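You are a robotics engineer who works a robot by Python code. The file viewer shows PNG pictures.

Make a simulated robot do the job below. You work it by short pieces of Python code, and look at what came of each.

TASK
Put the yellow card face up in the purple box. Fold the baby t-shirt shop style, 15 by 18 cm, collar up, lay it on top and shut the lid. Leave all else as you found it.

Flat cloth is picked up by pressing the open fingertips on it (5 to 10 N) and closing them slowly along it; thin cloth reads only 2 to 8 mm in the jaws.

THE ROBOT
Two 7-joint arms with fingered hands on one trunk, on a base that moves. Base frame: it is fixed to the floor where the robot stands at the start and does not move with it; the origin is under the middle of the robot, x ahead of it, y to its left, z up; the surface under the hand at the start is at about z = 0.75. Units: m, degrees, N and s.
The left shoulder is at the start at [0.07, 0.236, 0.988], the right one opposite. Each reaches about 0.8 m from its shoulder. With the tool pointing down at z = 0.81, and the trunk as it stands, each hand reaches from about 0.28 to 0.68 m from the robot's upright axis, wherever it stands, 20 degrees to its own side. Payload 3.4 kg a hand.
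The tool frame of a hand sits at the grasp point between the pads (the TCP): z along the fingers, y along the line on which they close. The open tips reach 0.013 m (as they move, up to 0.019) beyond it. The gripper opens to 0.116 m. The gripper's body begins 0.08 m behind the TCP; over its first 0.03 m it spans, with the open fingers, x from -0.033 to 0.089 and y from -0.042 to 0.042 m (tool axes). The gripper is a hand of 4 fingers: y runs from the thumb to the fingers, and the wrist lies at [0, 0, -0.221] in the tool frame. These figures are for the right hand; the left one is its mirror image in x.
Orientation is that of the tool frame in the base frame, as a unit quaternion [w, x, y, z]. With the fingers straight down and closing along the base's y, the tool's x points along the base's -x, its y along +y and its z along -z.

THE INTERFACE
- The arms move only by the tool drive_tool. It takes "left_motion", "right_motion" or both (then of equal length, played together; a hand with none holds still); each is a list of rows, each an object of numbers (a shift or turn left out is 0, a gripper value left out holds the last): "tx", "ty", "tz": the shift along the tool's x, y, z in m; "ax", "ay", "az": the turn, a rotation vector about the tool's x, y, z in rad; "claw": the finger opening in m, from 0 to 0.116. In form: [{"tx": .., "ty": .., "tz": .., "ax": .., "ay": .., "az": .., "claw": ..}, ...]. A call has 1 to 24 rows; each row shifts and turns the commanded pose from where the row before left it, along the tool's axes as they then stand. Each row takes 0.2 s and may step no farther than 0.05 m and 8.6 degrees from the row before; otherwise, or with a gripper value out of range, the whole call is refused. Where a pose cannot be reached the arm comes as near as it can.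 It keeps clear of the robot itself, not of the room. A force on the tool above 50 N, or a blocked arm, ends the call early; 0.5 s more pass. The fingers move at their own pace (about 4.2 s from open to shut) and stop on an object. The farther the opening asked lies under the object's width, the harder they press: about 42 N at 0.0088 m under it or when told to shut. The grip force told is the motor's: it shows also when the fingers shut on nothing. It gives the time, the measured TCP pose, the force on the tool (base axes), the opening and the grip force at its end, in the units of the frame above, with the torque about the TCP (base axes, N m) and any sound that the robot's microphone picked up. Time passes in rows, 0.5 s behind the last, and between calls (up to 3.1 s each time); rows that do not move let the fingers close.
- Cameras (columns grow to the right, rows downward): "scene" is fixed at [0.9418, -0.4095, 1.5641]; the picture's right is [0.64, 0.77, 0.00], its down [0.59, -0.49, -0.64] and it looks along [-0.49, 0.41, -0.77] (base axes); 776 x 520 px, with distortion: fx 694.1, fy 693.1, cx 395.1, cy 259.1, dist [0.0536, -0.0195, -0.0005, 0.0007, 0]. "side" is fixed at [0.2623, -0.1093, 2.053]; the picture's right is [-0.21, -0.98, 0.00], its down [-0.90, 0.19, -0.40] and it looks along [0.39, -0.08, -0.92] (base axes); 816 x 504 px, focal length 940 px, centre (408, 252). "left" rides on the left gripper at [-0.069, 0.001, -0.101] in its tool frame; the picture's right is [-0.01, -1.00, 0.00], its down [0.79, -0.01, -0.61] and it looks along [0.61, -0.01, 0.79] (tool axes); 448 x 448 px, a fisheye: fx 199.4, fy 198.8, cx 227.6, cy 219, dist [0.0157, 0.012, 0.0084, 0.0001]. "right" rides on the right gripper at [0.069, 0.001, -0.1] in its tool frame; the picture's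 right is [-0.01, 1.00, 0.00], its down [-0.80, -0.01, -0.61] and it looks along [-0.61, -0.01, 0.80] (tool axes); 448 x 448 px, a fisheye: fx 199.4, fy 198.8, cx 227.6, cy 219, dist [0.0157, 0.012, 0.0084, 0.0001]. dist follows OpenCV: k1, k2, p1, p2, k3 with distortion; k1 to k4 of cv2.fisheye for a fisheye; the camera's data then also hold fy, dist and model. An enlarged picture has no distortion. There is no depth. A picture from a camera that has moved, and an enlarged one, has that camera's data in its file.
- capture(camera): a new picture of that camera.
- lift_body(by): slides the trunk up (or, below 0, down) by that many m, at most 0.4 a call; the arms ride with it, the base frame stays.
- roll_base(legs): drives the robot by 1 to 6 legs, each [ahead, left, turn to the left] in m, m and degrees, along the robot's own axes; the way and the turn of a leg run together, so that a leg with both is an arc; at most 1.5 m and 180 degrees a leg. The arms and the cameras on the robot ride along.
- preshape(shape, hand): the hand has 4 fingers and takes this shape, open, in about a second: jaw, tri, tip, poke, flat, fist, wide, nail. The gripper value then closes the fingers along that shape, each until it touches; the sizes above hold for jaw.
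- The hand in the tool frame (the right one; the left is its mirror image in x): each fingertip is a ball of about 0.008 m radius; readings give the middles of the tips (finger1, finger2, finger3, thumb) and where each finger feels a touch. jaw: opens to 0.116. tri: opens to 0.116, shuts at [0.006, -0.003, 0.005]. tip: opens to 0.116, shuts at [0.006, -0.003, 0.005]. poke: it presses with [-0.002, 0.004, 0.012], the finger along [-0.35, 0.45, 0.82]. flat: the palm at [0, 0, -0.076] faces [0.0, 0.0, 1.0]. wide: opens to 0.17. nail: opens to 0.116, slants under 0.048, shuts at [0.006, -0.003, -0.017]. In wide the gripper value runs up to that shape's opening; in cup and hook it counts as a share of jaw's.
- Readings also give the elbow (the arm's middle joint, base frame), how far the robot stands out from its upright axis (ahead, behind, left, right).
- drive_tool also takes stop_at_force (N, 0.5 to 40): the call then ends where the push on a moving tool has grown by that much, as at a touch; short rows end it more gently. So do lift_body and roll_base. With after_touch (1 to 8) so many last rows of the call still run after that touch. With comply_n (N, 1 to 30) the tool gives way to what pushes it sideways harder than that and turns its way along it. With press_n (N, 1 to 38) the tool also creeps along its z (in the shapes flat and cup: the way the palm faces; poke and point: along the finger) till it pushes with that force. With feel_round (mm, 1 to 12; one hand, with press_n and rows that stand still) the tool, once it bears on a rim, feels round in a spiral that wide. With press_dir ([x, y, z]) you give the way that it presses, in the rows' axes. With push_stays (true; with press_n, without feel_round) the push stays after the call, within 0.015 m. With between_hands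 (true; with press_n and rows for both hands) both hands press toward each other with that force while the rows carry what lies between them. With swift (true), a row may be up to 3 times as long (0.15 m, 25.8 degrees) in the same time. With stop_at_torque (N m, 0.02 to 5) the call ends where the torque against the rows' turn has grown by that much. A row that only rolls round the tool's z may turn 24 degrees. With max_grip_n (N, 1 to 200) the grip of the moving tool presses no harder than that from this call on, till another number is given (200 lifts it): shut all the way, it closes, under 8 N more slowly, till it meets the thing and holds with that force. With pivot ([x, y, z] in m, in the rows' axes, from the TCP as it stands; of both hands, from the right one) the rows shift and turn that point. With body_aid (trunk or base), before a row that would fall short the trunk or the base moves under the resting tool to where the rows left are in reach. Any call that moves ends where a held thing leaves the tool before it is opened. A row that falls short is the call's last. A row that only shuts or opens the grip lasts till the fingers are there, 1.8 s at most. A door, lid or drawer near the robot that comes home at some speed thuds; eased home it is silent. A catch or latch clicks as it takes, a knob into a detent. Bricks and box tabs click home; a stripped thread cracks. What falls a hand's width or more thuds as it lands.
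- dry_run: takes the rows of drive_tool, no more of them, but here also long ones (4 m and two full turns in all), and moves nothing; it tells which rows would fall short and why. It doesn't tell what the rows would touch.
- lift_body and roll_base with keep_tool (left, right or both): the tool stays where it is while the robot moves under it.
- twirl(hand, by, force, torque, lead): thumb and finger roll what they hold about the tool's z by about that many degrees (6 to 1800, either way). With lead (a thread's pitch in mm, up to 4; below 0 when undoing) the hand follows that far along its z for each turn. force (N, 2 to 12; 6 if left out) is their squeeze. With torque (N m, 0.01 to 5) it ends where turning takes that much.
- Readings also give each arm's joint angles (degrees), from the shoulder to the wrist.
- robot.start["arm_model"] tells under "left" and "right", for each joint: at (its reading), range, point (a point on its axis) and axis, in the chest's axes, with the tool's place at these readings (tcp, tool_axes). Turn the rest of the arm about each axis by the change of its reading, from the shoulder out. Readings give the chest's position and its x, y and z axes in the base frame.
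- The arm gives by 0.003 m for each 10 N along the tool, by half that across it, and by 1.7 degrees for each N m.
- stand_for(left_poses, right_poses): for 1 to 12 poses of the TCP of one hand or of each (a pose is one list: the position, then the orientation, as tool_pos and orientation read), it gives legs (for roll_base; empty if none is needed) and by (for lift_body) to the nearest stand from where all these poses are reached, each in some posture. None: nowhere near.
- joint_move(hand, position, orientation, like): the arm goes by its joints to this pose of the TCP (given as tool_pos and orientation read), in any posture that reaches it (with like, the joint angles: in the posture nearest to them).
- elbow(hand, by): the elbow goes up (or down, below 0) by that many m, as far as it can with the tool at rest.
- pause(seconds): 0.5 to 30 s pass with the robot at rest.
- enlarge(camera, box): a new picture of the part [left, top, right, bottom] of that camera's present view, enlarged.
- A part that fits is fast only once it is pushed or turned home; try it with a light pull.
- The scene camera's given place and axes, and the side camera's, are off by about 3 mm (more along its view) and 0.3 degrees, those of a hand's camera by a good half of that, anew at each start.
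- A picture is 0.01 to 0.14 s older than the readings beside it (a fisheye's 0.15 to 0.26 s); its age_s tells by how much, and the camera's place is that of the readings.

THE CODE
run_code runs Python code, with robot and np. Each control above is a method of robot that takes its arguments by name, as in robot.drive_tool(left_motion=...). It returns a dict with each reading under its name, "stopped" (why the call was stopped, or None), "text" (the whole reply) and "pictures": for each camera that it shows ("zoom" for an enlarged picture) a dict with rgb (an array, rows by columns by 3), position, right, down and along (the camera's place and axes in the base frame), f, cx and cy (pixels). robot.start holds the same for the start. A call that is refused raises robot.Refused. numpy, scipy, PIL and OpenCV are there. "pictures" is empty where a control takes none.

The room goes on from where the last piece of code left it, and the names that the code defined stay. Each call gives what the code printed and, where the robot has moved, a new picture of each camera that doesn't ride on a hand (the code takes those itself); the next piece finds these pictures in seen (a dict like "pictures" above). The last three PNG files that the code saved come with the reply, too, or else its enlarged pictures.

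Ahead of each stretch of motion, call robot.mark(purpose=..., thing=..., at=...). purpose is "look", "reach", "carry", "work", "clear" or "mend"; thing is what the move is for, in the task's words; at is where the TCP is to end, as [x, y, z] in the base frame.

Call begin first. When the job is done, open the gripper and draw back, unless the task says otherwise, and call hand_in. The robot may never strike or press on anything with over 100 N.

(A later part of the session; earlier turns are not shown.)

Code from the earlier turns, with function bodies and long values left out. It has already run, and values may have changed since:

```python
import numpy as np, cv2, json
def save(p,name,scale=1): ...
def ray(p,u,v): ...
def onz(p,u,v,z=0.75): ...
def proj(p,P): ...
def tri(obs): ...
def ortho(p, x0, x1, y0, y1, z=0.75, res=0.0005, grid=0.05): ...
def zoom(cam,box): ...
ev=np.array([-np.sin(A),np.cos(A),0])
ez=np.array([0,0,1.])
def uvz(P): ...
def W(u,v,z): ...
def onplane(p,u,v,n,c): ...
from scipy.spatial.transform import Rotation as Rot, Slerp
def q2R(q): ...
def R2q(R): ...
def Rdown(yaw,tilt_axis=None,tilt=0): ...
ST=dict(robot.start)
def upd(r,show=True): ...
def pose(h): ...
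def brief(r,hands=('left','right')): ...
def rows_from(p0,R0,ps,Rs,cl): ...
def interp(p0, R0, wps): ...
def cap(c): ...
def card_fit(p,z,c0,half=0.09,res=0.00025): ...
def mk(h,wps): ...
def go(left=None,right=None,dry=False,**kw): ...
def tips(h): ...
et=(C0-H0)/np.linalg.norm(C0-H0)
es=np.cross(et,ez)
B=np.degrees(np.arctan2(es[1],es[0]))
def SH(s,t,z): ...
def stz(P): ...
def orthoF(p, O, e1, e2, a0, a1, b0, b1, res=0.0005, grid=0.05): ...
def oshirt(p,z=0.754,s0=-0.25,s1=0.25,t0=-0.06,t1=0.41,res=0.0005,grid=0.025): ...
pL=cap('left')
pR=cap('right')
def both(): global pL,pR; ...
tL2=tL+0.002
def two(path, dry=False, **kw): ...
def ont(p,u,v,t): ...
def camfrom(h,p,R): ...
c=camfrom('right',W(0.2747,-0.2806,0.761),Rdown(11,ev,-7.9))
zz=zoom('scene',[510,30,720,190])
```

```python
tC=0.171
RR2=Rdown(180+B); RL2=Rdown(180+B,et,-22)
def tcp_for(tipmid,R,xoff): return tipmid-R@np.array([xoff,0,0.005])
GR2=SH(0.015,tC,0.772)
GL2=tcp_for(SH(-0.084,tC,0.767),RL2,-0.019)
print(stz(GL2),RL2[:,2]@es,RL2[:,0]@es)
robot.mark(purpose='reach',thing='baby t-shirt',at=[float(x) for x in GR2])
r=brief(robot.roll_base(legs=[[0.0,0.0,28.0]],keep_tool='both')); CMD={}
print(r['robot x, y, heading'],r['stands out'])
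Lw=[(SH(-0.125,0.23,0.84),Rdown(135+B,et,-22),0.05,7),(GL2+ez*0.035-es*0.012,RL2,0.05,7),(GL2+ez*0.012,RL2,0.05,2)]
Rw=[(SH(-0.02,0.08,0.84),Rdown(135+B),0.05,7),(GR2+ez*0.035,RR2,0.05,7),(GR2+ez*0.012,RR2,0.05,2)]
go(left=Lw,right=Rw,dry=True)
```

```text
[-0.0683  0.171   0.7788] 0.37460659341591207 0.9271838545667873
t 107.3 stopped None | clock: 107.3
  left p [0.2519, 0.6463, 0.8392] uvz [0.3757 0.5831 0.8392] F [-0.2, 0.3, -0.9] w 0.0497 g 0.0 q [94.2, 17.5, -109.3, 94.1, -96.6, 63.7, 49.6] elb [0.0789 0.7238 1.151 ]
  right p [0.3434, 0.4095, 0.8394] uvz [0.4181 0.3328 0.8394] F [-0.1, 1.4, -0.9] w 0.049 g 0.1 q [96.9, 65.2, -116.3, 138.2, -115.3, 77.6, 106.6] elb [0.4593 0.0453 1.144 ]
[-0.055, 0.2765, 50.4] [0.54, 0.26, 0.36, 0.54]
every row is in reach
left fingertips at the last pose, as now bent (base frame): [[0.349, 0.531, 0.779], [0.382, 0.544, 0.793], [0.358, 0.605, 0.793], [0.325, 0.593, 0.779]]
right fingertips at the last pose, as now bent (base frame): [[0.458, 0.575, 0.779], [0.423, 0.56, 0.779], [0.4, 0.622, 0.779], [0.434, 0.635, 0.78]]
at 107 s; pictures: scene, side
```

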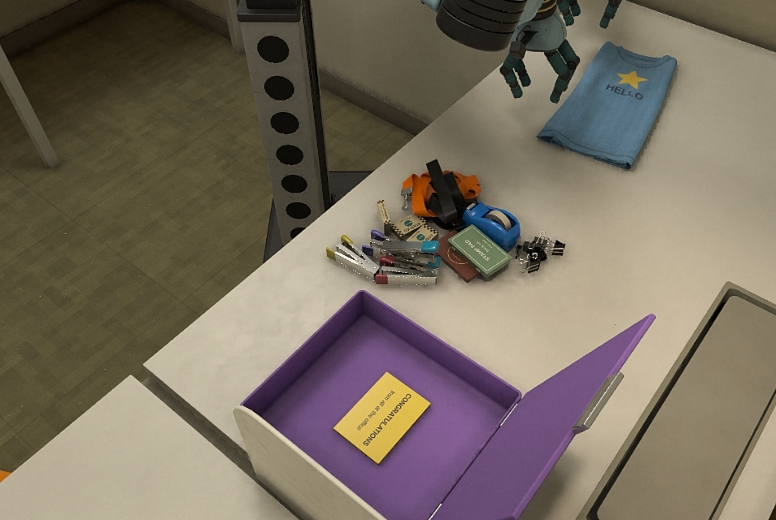

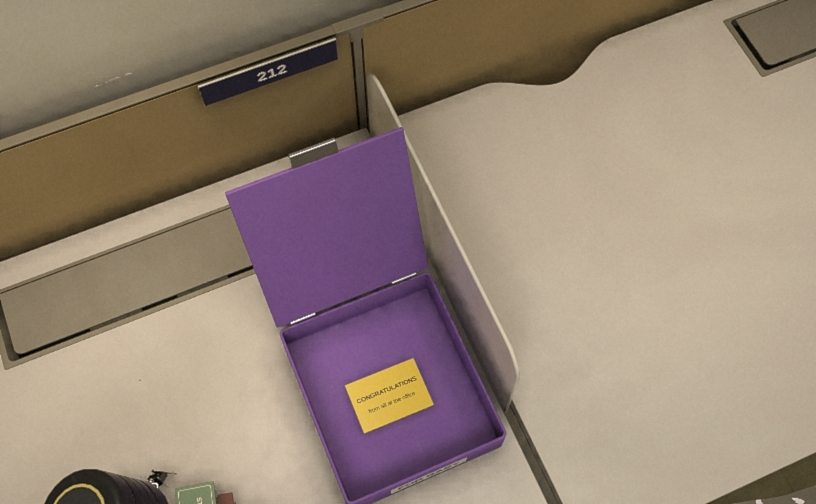

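```python
r=go(left=Lw[:2],right=Rw[:2])
```

```text
t 111.4 stopped None | clock: 111.4
  left p [0.3401, 0.5631, 0.8137] uvz [0.4455 0.484  0.8137] F [0.2, 0.0, -1.1] w 0.0497 g 0.0 q [80.3, 0.3, -101.3, 82.5, -118.1, 65.5, 151.1] elb [0.131  0.6591 1.09  ]
  right p [0.4294, 0.5979, 0.8073] uvz [0.54   0.5003 0.8073] F [-0.5, 1.1, -0.6] w 0.049 g 0.1 q [87.8, 29.0, -107.3, 72.1, -86.3, 71.9, -17.7] elb [0.4667 0.2173 1.123 ]
   left joints allow a turn about the tool's z of: [330.0, -50.0]
   right joints allow a turn about the tool's z of: [190.0, -150.0]
at 111 s; pictures: scene, side
```

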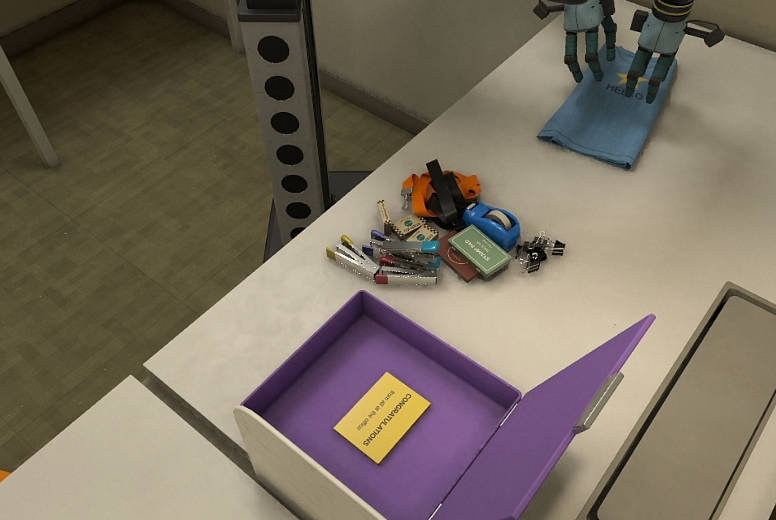

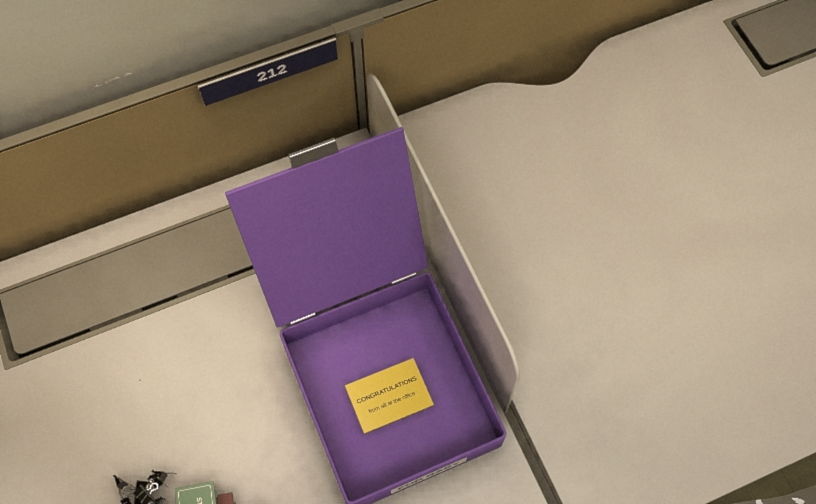

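```python
both()
zz=zoom('scene',[480,0,740,190]); save(zz,'z.png')
```

```text
at 111 s; pictures: lr.png, z.png
```

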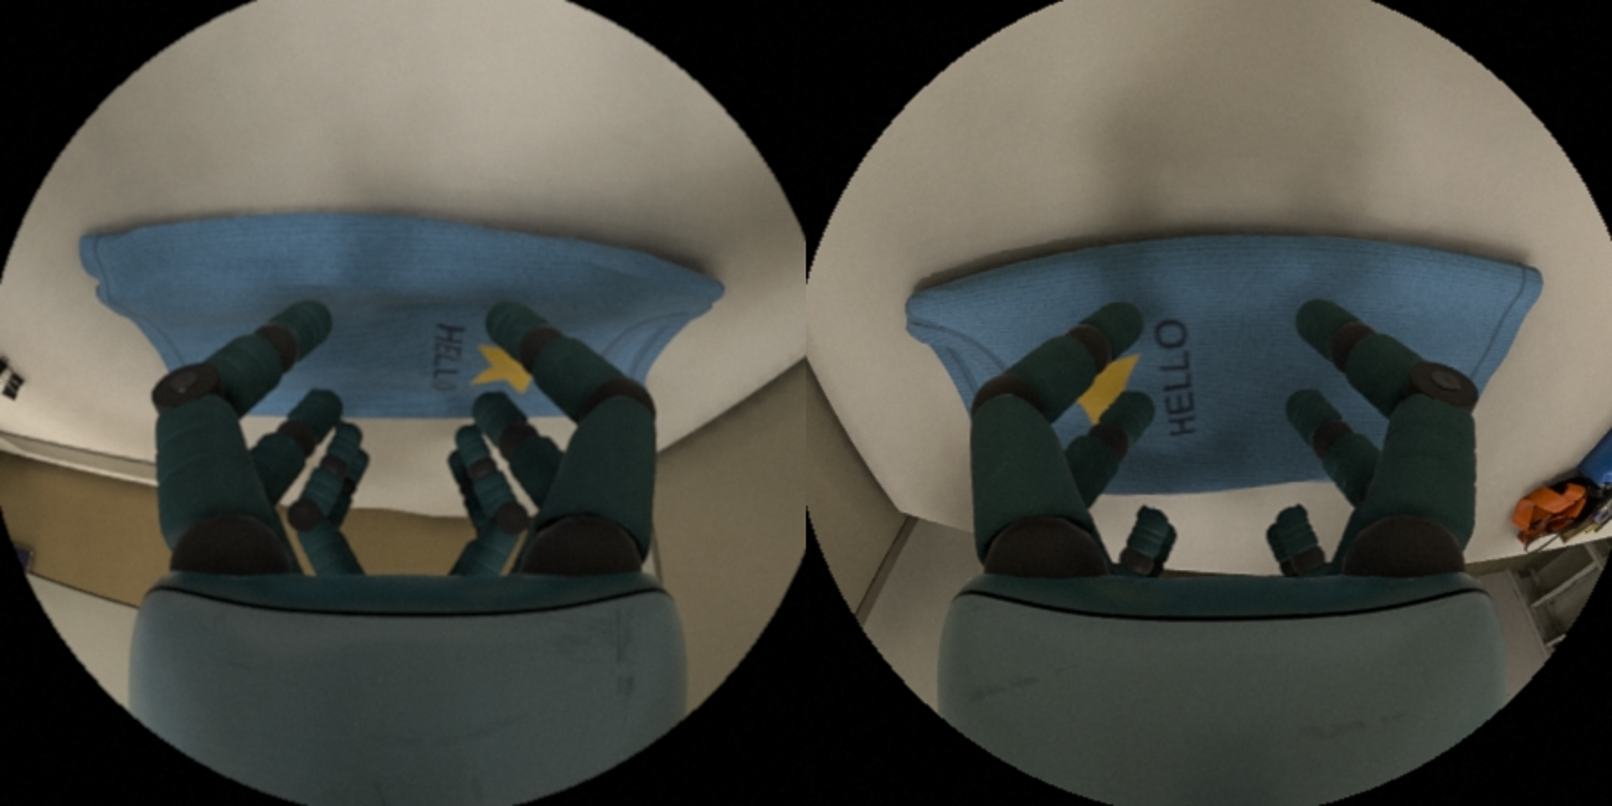

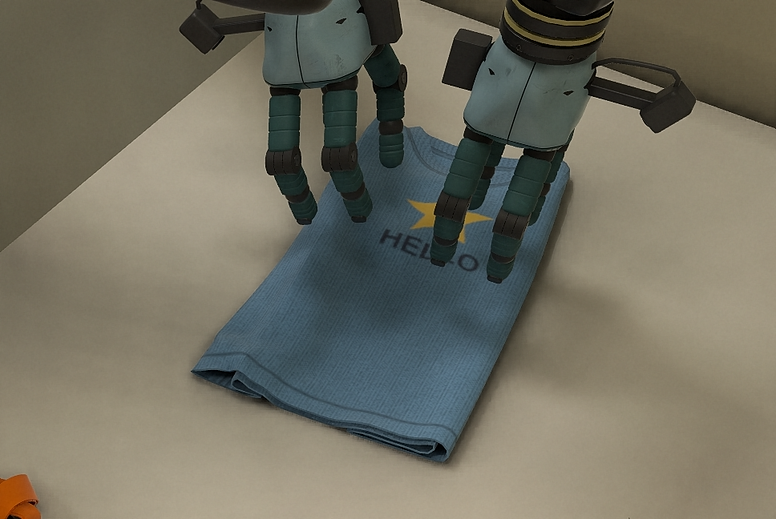

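```python
r=go(left=[(GL2+ez*0.012-es*0.002,RL2,0.05,2),(GL2-ez*0.002-es*0.002,RL2,0.05,2)],right=[(GR2+ez*0.012,RR2,0.05,2),(GR2-ez*0.003,RR2,0.05,2)])
if r['stopped'] is None:
    rows=[{},{},{},{}]+[{'claw':c} for c in (0.045,0.04,0.035,0.03,0.025,0.02,0.015,0.0)]+[{}]
    r=brief(robot.drive_tool(left_motion=rows,right_motion=rows,press_n=8)); CMD={}
    print(r['left_fingertips'],r['right_fingertips'])
```

```text
t 112.7 stopped None | clock: 112.7
  left p [0.3495, 0.5668, 0.7768] uvz [0.4555 0.4857 0.7768] F [0.4, 0.5, -0.4] w 0.0497 g 0.2 q [76.2, -2.5, -103.4, 75.3, -120.1, 61.5, 148.9] elb [0.1353 0.645  1.07  ]
  right p [0.4292, 0.5981, 0.7697] uvz [0.5398 0.5005 0.7697] F [-0.6, 1.4, 1.2] w 0.049 g 0.0 q [83.6, 26.9, -108.2, 68.1, -87.7, 68.3, -18.9] elb [0.4622 0.2254 1.104 ]
   left joints allow a turn about the tool's z of: [320.0, -50.0]
   right joints allow a turn about the tool's z of: [190.0, -150.0]
t 119.4 stopped None | clock: 119.4
  left p [0.3521, 0.568, 0.7707] uvz [0.4583 0.4864 0.7707] F [-1.1, -0.1, 8.6] w 0.0151 g 30.1 q [75.2, -3.5, -103.4, 72.6, -119.9, 60.7, 147.5] elb [0.1363 0.6397 1.066 ]
  right p [0.4285, 0.5986, 0.7649] uvz [0.5392 0.5012 0.7649] F [-0.5, 1.0, 8.7] w 0.014 g 30.1 q [82.8, 26.2, -108.1, 66.8, -87.9, 67.7, -19.3] elb [0.4607 0.2277 1.1   ]
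   left joints allow a turn about the tool's z of: [320.0, -50.0]
   right joints allow a turn about the tool's z of: [190.0, -150.0]
[[-0.0193, 0.008, 0.0014], [0.0195, 0.0071, 0.0019], [0.019, -0.0081, 0.0011], [-0.0187, -0.0105, 0.0019]] [[0.0194, 0.0072, 0.002], [-0.019, 0.0085, 0.0012], [-0.0189, -0.0089, 0.0018], [0.0191, -0.0111, 0.0016]]
at 119 s; pictures: scene, side
```

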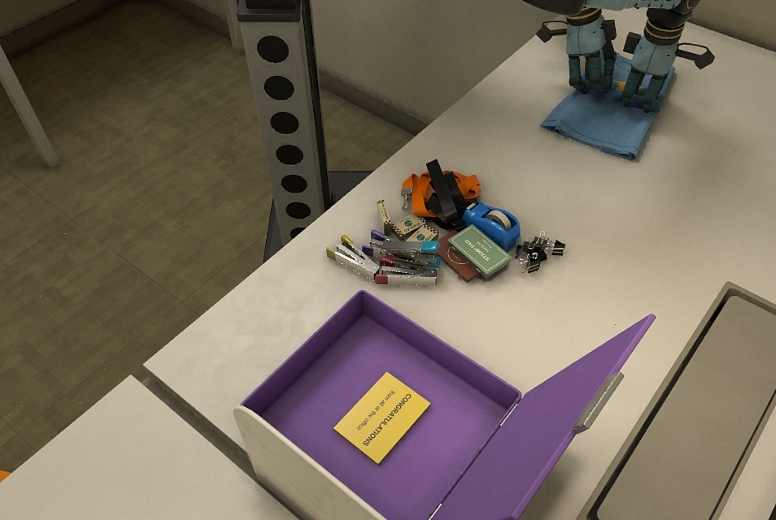

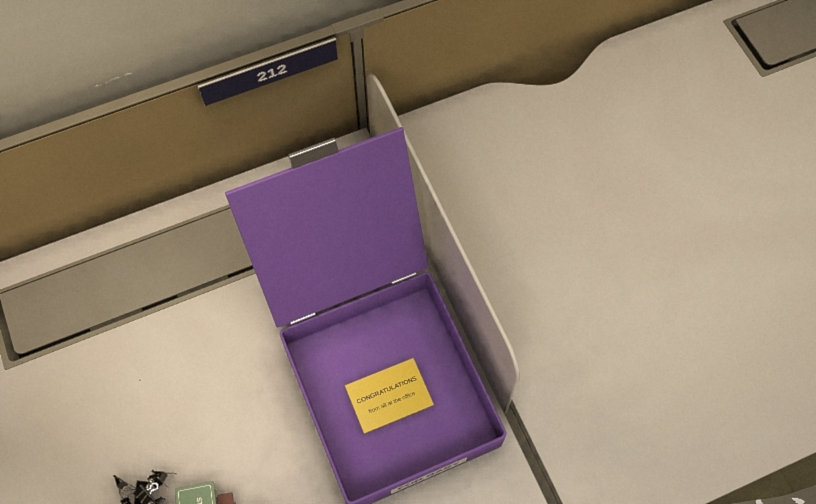

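```python
both()
zz=zoom('scene',[530,30,700,170]); save(zz,'z.png')
save(np.hstack([zoom('left',[160,100,300,240])['rgb'],zoom('right',[160,100,300,240])['rgb']]),'z2.png',1.6)
```

```text
at 119 s; pictures: lr.png, z.png, z2.png
```

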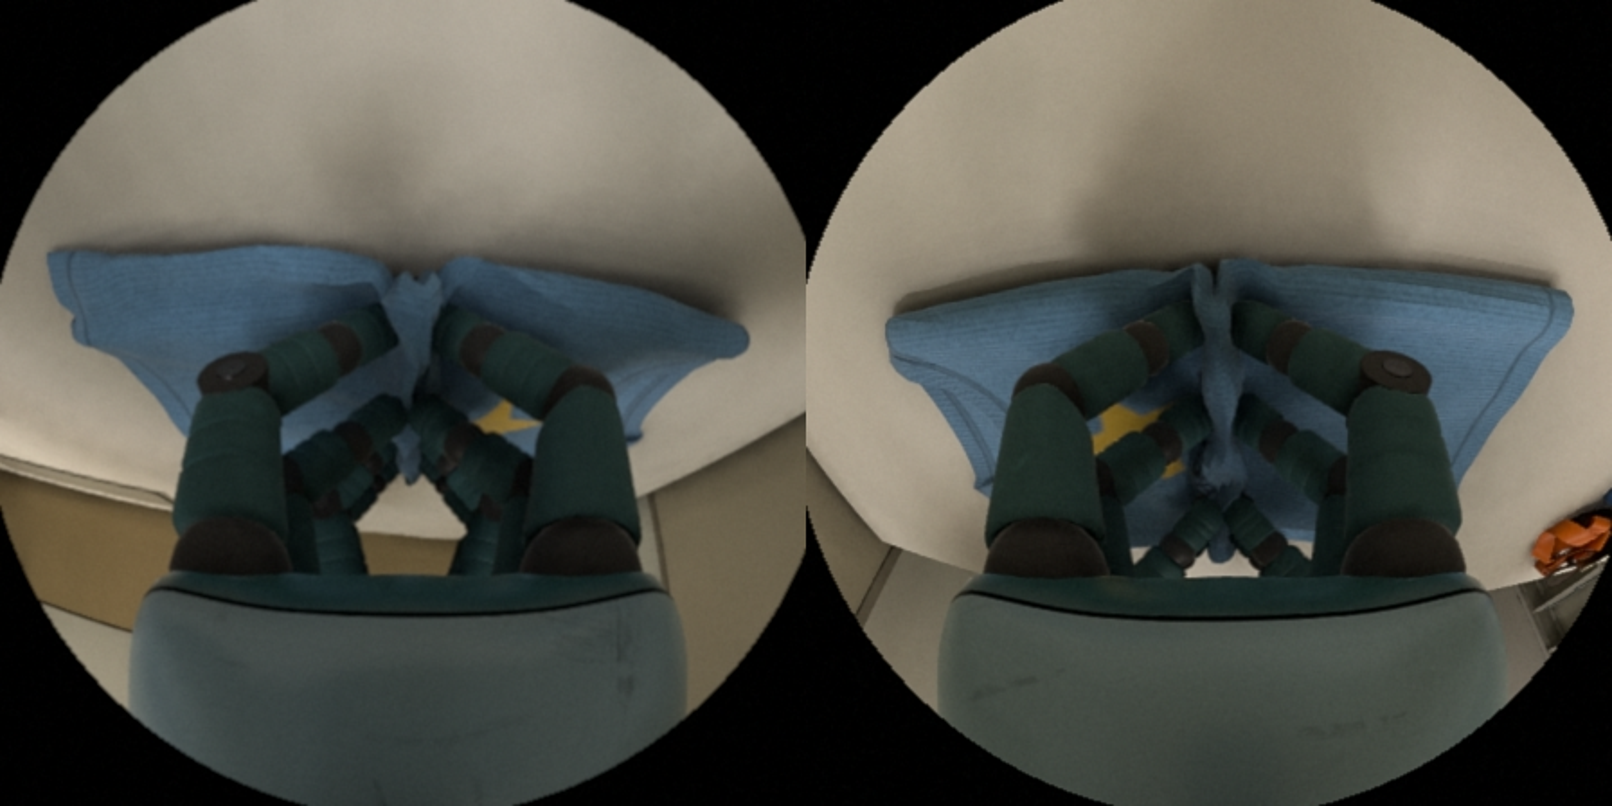

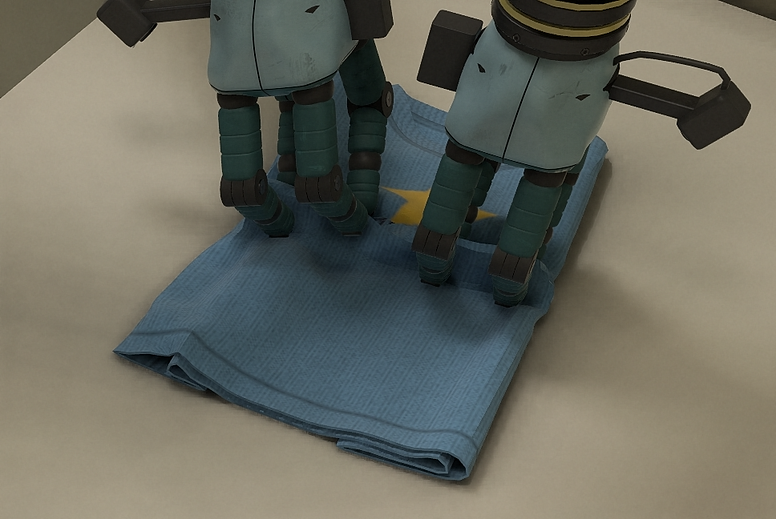

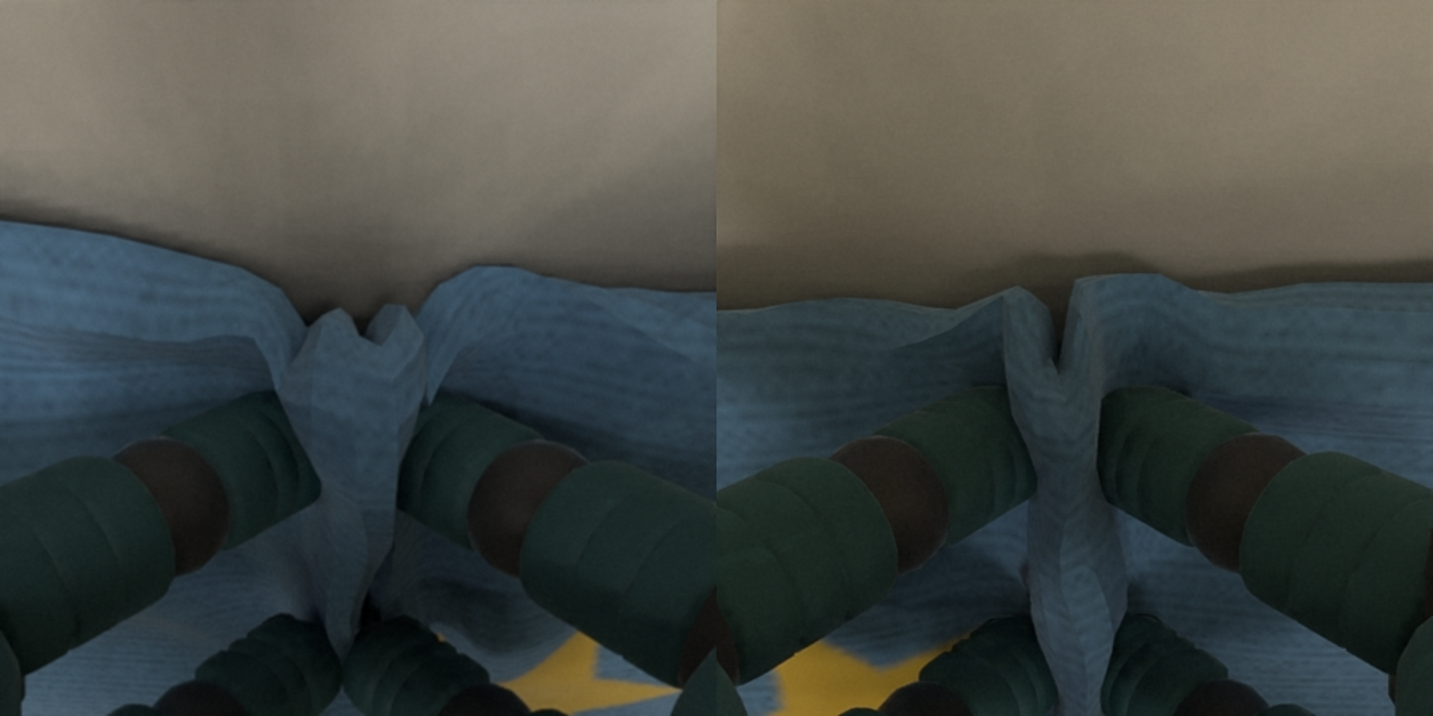

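```python
a,Ra=pose('left'); b,Rb=pose('right'); print(stz(a),stz(b))
CMD={'left':(a+Ra[:,2]*0.0025,Ra),'right':(b+Rb[:,2]*0.0025,Rb)}
# pair frame: origin on the ridge at the right TCP's height, middle of the strip
Pc0=SH(-0.026,tC,b[2])
offL=SH(stz(a)[0]-0.002,tC,a[2])-Pc0; offR=SH(stz(b)[0],tC,b[2])-Pc0
print(offL,offR)
def pair(path,dry=False,**kw):
    # path: (centre, yaw change from pick-up, tilt (fingers toward the collar side), n[, claw]); split into rows
    global PAIR
    L=[];R_=[]; c0,y0,t0=PAIR
    for w in path:
        c1,y1,t1,n=w[:4]; cl=w[4] if len(w)>4 else None
        for k in range(1,n+1):
            f=k/n; c=c0+(np.array(c1)-c0)*f; y=y0+(y1-y0)*f; t=t0+(t1-t0)*f
            T=Rot.from_euler('z',y,degrees=True).as_matrix()@Rot.from_rotvec(es*np.radians(t)).as_matrix()
            L.append((c+T@offL,T@RL2,cl,1)); R_.append((c+T@offR,T@RR2,cl,1))
        c0,y0,t0=np.array(c1),y1,t1
    r=go(left=L,right=R_,dry=dry,**kw)
    if not dry: PAIR=(c0,y0,t0)
    return r
PAIR=(Pc0,0,0)
print((Rot.from_rotvec(es*0.3).as_matrix()@(-ez))@et)
robot.mark(purpose='carry',thing='baby t-shirt',at=[float(x) for x in W(0.51,-0.30,0.785)])
r=pair([(Pc0+ez*0.012,0,0,2),(Pc0+ez*0.10,0,0,5),(Pc0+ez*0.20,0,0,6)])
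```

```text
[-0.0683  0.1722  0.7707] [0.0139 0.1733 0.7649]
[-0.0414 -0.0159  0.0058] [0.0373 0.0143 0.    ]
0.2955202066613395
t 122.6 stopped None | clock: 122.6
  left p [0.3502, 0.5654, 0.9698] uvz [0.4559 0.4842 0.9698] F [1.0, 0.2, -1.8] w 0.0151 g 29.8 q [93.0, 0.2, -86.8, 83.6, -105.4, 80.8, 145.1] elb [0.1356 0.6612 1.157 ]
  right p [0.4306, 0.5962, 0.9641] uvz [0.5408 0.4984 0.9641] F [-1.2, 1.2, -0.2] w 0.014 g 29.8 q [101.6, 32.3, -99.3, 76.4, -80.0, 89.3, -17.3] elb [0.4672 0.1999 1.186 ]
   left joints allow a turn about the tool's z of: [310.0, -30.0]
   right joints allow a turn about the tool's z of: [190.0, -150.0]
at 123 s; pictures: scene, side
```

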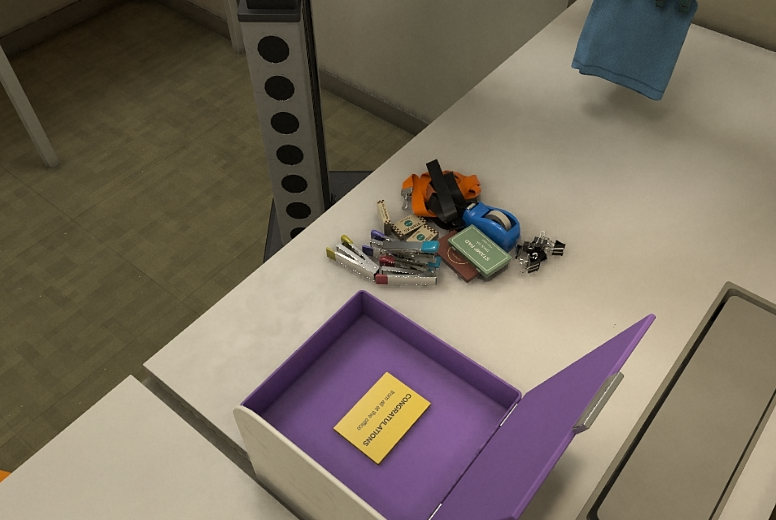

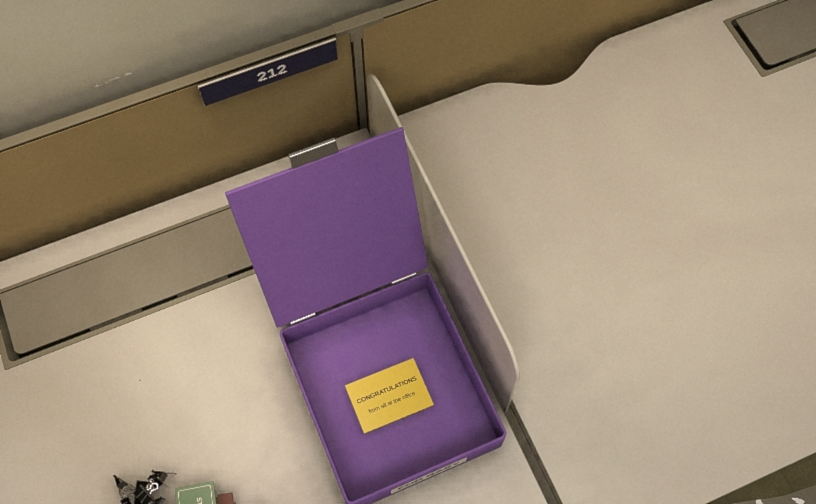

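```python
both()
zz=zoom('scene',[530,0,720,140]); save(zz,'z.png')
```

```text
at 124 s; pictures: lr.png, z.png
```

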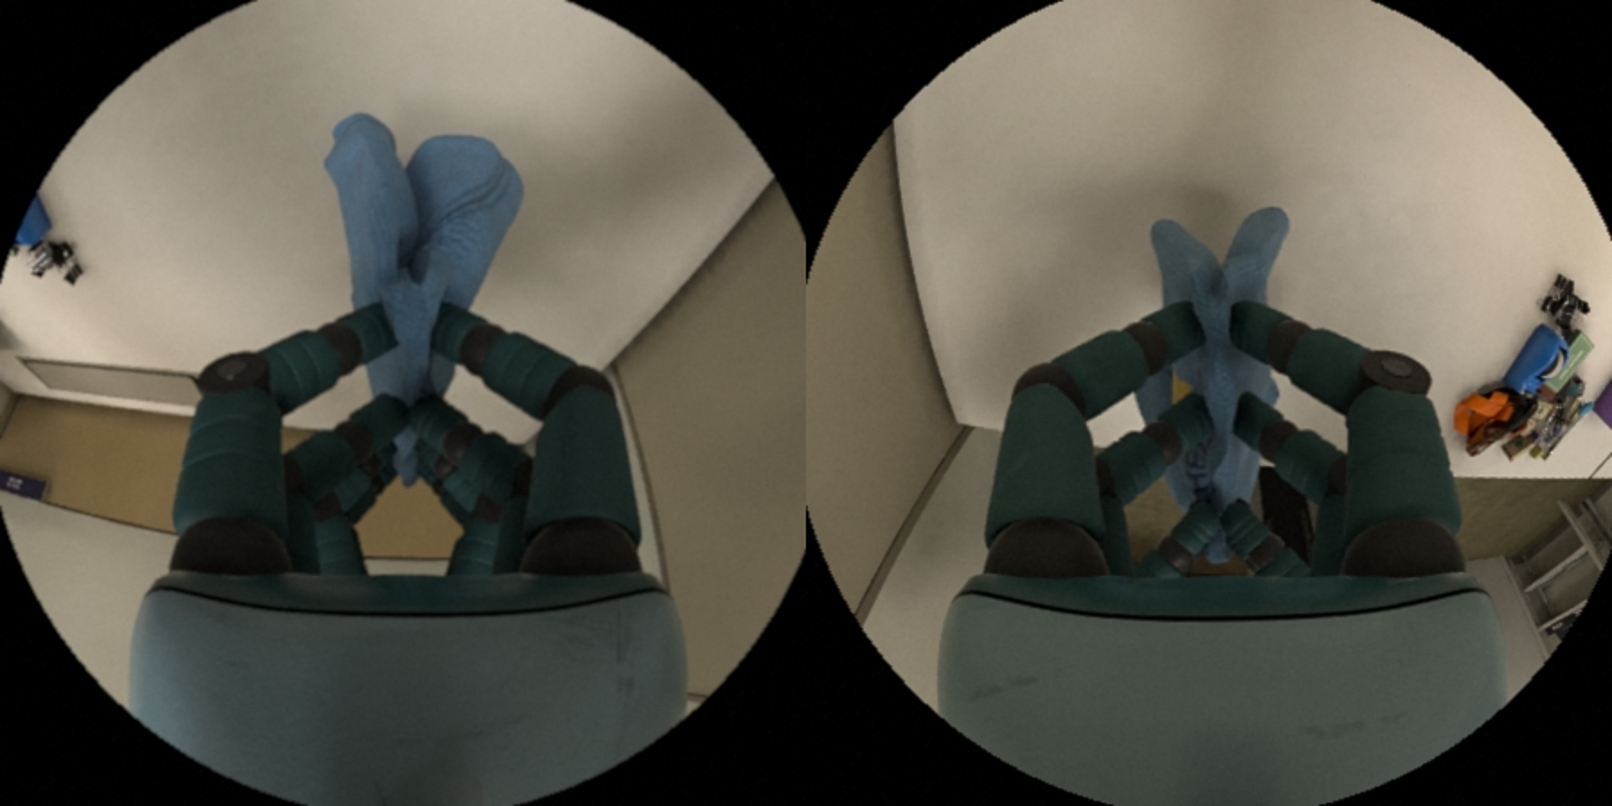

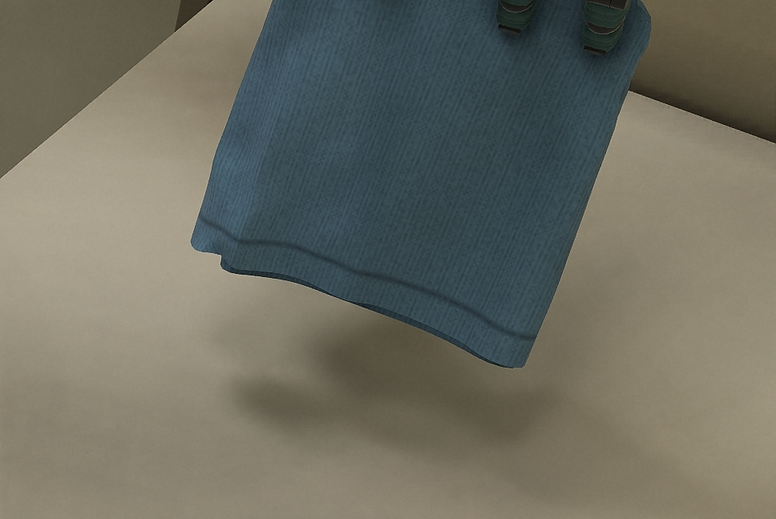

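```python
bx,by,bh=ST['robot x, y, heading']; hb=np.radians(bh)
def RB(a,l,z): return np.array([bx+a*np.cos(hb)-l*np.sin(hb),by+a*np.sin(hb)+l*np.cos(hb),z])
dy=(bh+90)-(180+B)
path=[(RB(0.50,-0.05,1.025),dy,0,16)]
pair(path,dry=True)
tgt=W(0.10,-0.212,0); th=np.radians(11.5-bh)
d=tgt[:2]-np.array([bx,by]); d=Rot.from_euler('z',-hb-th/2).apply([*d,0])[:2]*(th/2)/np.sin(th/2)
leg=[float(d[0]),float(d[1]),float(11.5-bh)]; print(leg)
r=pair(path)
```

```text
every row is in reach
left fingertips at the last pose, as now bent (base frame): [[0.249, 0.662, 1.021], [0.277, 0.64, 1.035], [0.287, 0.652, 1.036], [0.262, 0.676, 1.02]]
right fingertips at the last pose, as now bent (base frame): [[0.344, 0.585, 1.023], [0.314, 0.609, 1.023], [0.325, 0.623, 1.023], [0.355, 0.601, 1.023]]
[-0.07272029205609809, -0.5083238721861845, -38.9]
t 129.3 stopped None | clock: 129.3
  left p [0.2675, 0.6578, 1.0295] uvz [0.3933 0.5913 1.0295] F [0.2, -1.2, -1.9] w 0.0144 g 29.8 q [91.4, 23.5, -75.0, 84.9, -79.8, 85.8, 62.9] elb [0.0566 0.7396 1.155 ]
  right p [0.3338, 0.6042, 1.0256] uvz [0.4476 0.5255 1.0256] F [-0.5, 1.2, 0.1] w 0.0137 g 30.0 q [110.7, 26.6, -98.9, 85.2, -71.6, 92.3, 57.1] elb [0.4518 0.2193 1.228 ]
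   left joints allow a turn about the tool's z of: [230.0, -110.0]
   right joints allow a turn about the tool's z of: [120.0, -230.0]
at 129 s; pictures: scene, side
```

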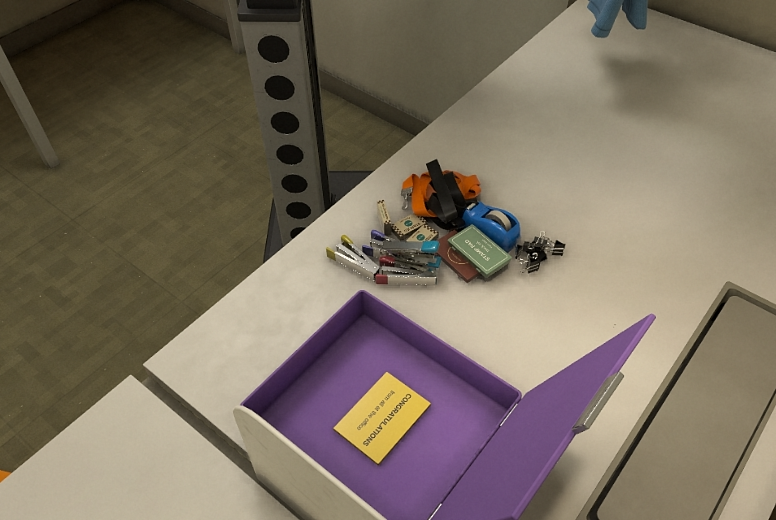

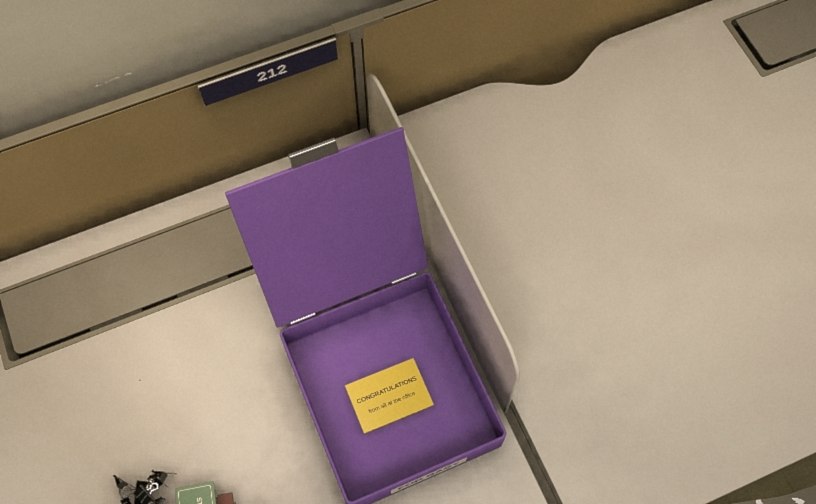

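```python
both()
zz=zoom('scene',[560,0,680,80]); save(zz,'z.png')
```

```text
at 129 s; pictures: lr.png, z.png
```

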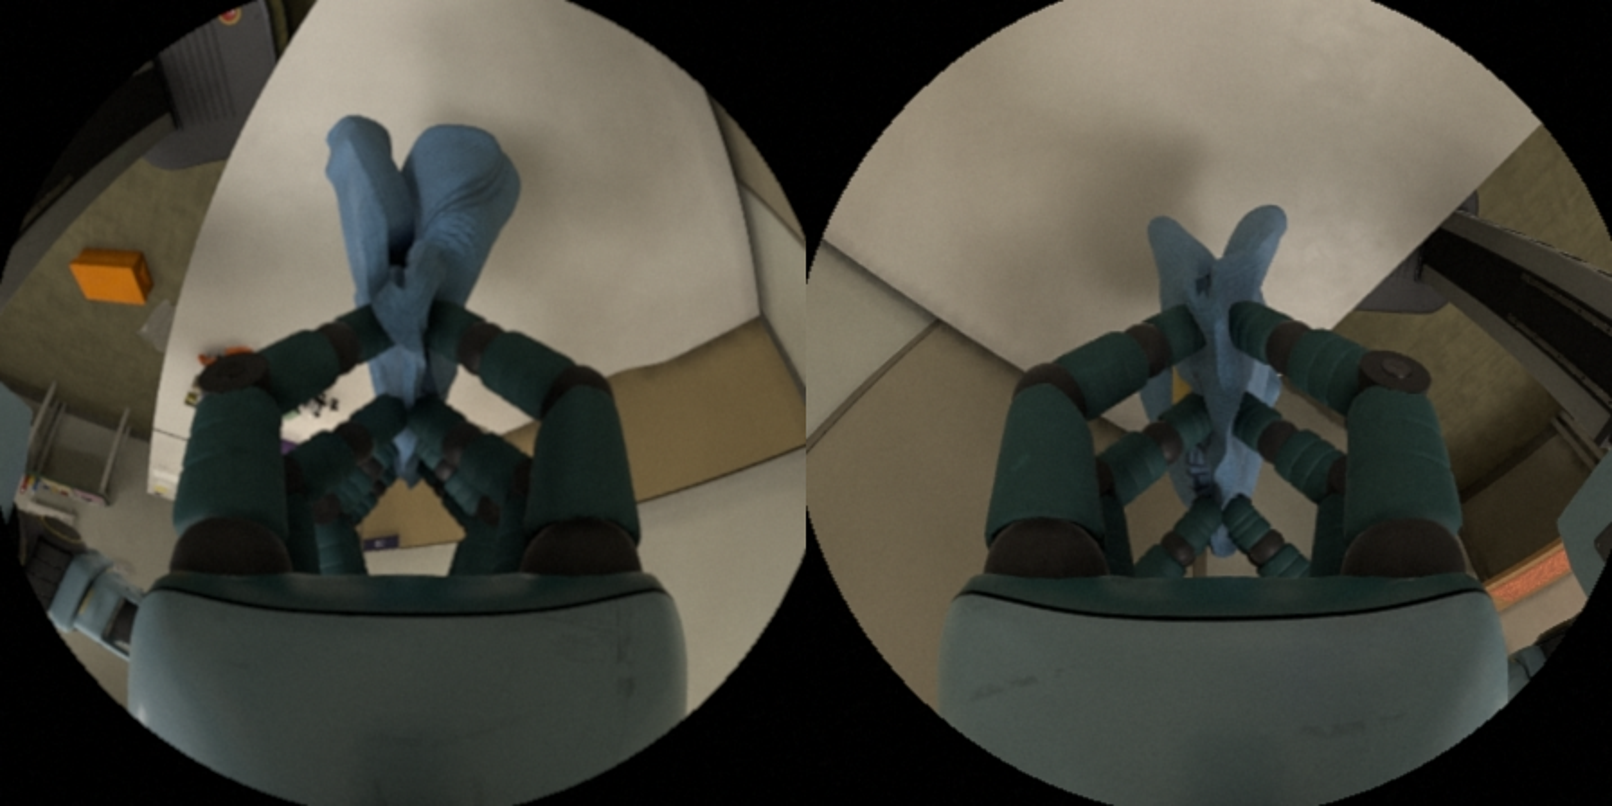

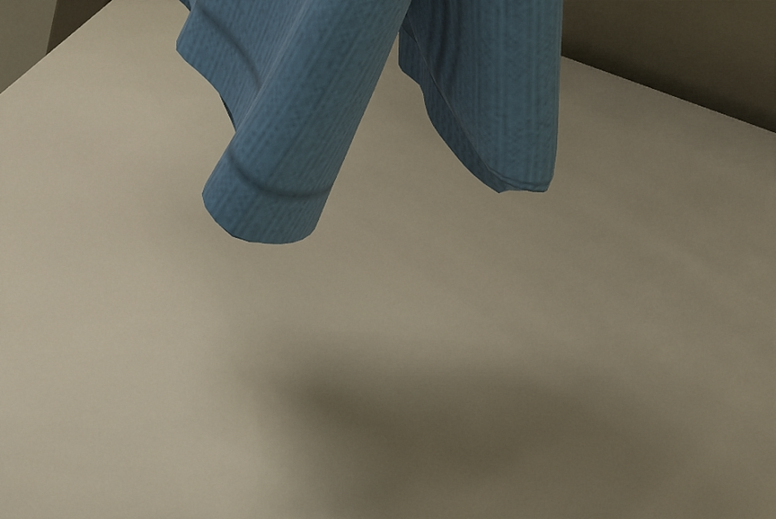

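```python
old=ST['robot x, y, heading']; cL,cR=CMD['left'],CMD['right']; mL,mR=pose('left'),pose('right')
r=brief(robot.roll_base(legs=[leg])); print(r['robot x, y, heading'],r['stands out'])
new=r['robot x, y, heading']
dth=new[2]-old[2]; Tz=Rot.from_euler('z',dth,degrees=True).as_matrix()
def carry(p): return Tz@(np.array(p)-np.array([old[0],old[1],0]))+np.array([new[0],new[1],0])
CMD={'left':(carry(cL[0]),Tz@cL[1]),'right':(carry(cR[0]),Tz@cR[1])}
PAIR=(carry(PAIR[0]),PAIR[1]+dth,0)
print(uvz(PAIR[0]),PAIR[1],CMD['left'][0]-pose('left')[0],CMD['right'][0]-pose('right')[0])
```

```text
t 132.5 stopped None | clock: 132.5
  left p [0.6285, -0.0862, 1.029] uvz [ 0.5987 -0.2098  1.029 ] F [-0.7, -0.8, -1.9] w 0.014 g 30.2 q [91.4, 23.4, -75.1, 84.9, -80.0, 85.9, 62.7] elb [0.4307 0.1155 1.155 ]
  right p [0.6466, -0.1689, 1.0255] uvz [ 0.5999 -0.2944  1.0255] F [-0.5, 1.6, 0.1] w 0.0137 g 30.3 q [110.7, 26.6, -98.9, 85.2, -71.6, 92.2, 57.1] elb [ 0.4103 -0.5366  1.228 ]
[0.1411, -0.1824, 11.6] [0.56, 0.26, 0.39, 0.4]
[ 0.602 -0.256  1.025] -99.44973750477435 [ 0.0035 -0.0012  0.0018] [ 0.0024 -0.0011 -0.0005]
at 132 s; pictures: scene, side
```

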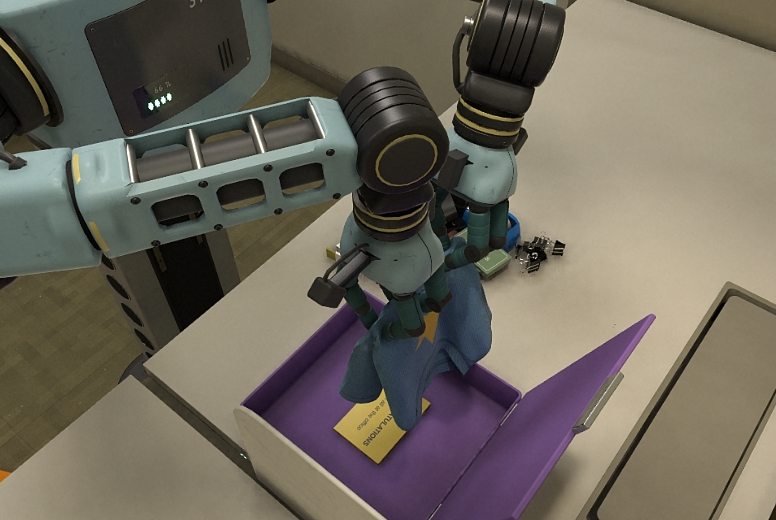

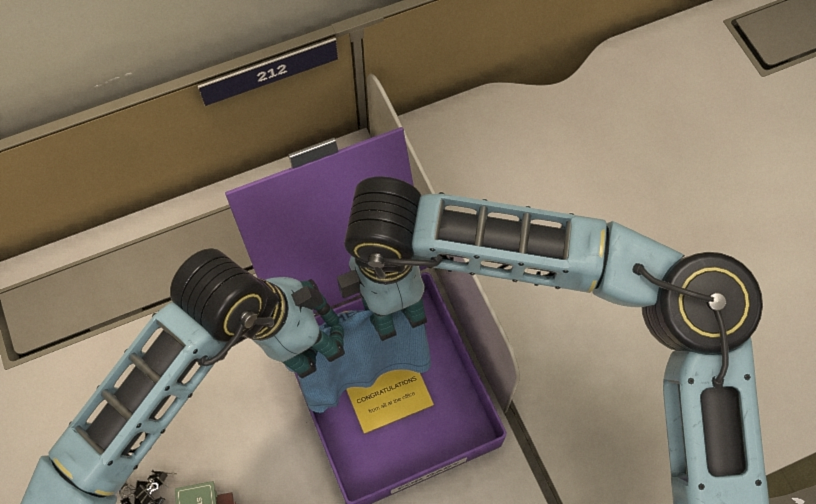

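```python
both()
zz=zoom('scene',[300,180,620,480]); save(zz,'z.png')
zd=zoom('side',[240,200,540,504]); save(zd,'z2.png')
```

```text
at 134 s; pictures: lr.png, z.png, z2.png
```

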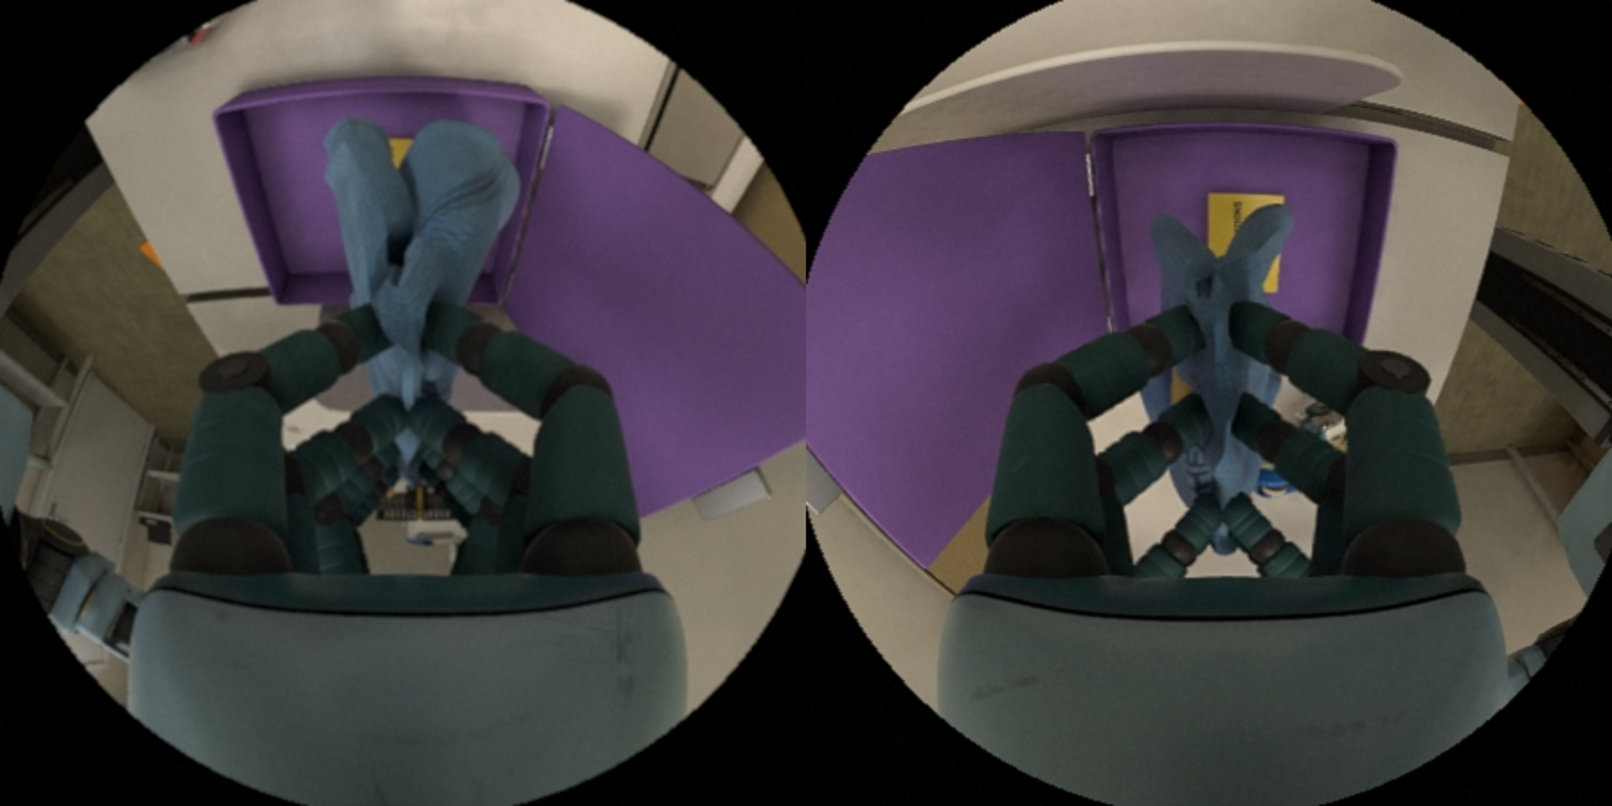

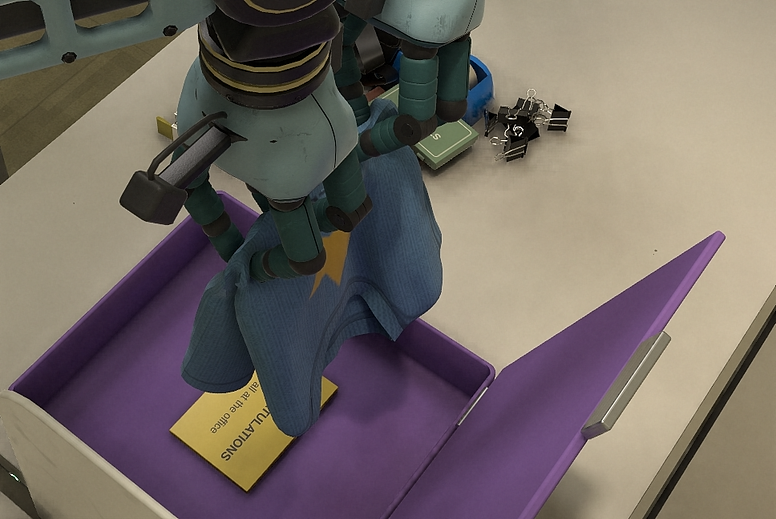

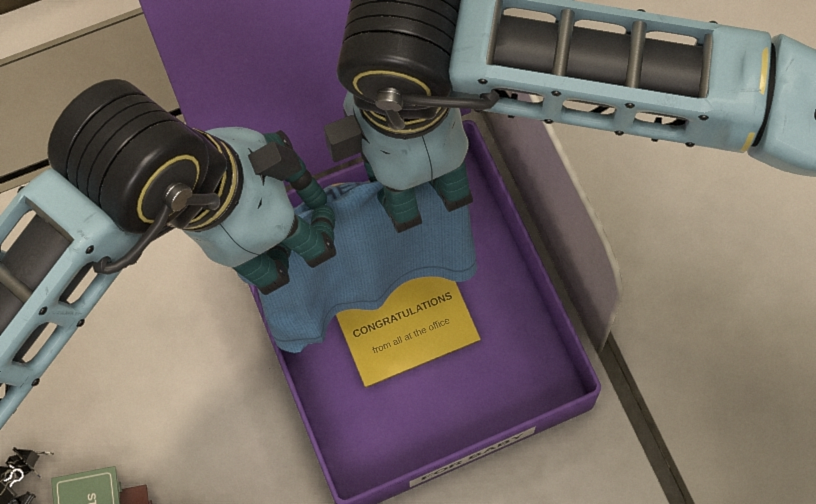

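```python
def L_(u,v): return (pL,u/1.8,v/1.8)
def R_(u,v): return (pR,u/1.8-448,v/1.8)
for n,o in dict(hemR=[(zz,185,382),R_(1289,212)],hemR2=[(zd,474,277),R_(1289,210)],shR=[(zz,298,434),R_(1160,216)],shL=[(zz,442,290),L_(520,185)],hemL=[(zd,282,348),L_(328,160)],colL=[(zz,396,340),R_(1143,400)]).items():
    X,e=tri(o); print(n,uvz(X),e)
for uv in [(1180,42),(1180,54),(1000,72)]: print('div',[uvz(onz(*R_(*uv),zt)) for zt in (0.925,0.935)])
print('div base',uvz(onz(*R_(1250,110),0.75)))
for uv in [(1095,133),(1396,140),(1240,124)]: print('rim R',uvz(onz(*R_(*uv),0.81)))
for uv in [(216,113),(550,103),(390,79)]: print('rim L',uvz(onz(*L_(*uv),0.81)))
for uv in [(1113,140),(1366,147)]: print('floor R',uvz(onz(*R_(*uv),0.753)))
```

```text
hemR [ 0.5425 -0.3205  0.829 ] [0.0038, 0.0038]
hemR2 [ 0.5495 -0.329   0.8729] [0.0018, 0.0018]
shR [ 0.6396 -0.3219  0.8729] [0.0046, 0.0046]
shL [ 0.6611 -0.1972  0.9097] [0.0021, 0.0021]
hemL [ 0.5517 -0.1754  0.9158] [0.0089, 0.0089]
colL [ 0.656  -0.2341  0.9303] [0.0203, 0.0203]
div [array([ 0.6163, -0.4284,  0.925 ]), array([ 0.6155, -0.4253,  0.935 ])]
div [array([ 0.6164, -0.4219,  0.925 ]), array([ 0.6156, -0.4191,  0.935 ])]
div [array([ 0.7137, -0.4283,  0.925 ]), array([ 0.7081, -0.4252,  0.935 ])]
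div base [ 0.5659 -0.4146  0.75  ]
rim R [ 0.6974 -0.394   0.81  ]
rim R [ 0.4446 -0.3958  0.81  ]
rim R [ 0.5791 -0.3946  0.81  ]
rim L [ 0.4489 -0.1708  0.81  ]
rim L [ 0.7015 -0.1696  0.81  ]
rim L [ 0.5839 -0.161   0.81  ]
floor R [ 0.6973 -0.3897  0.753 ]
floor R [ 0.4489 -0.3884  0.753 ]
at 134 s; pictures: none, as the robot has not moved
```

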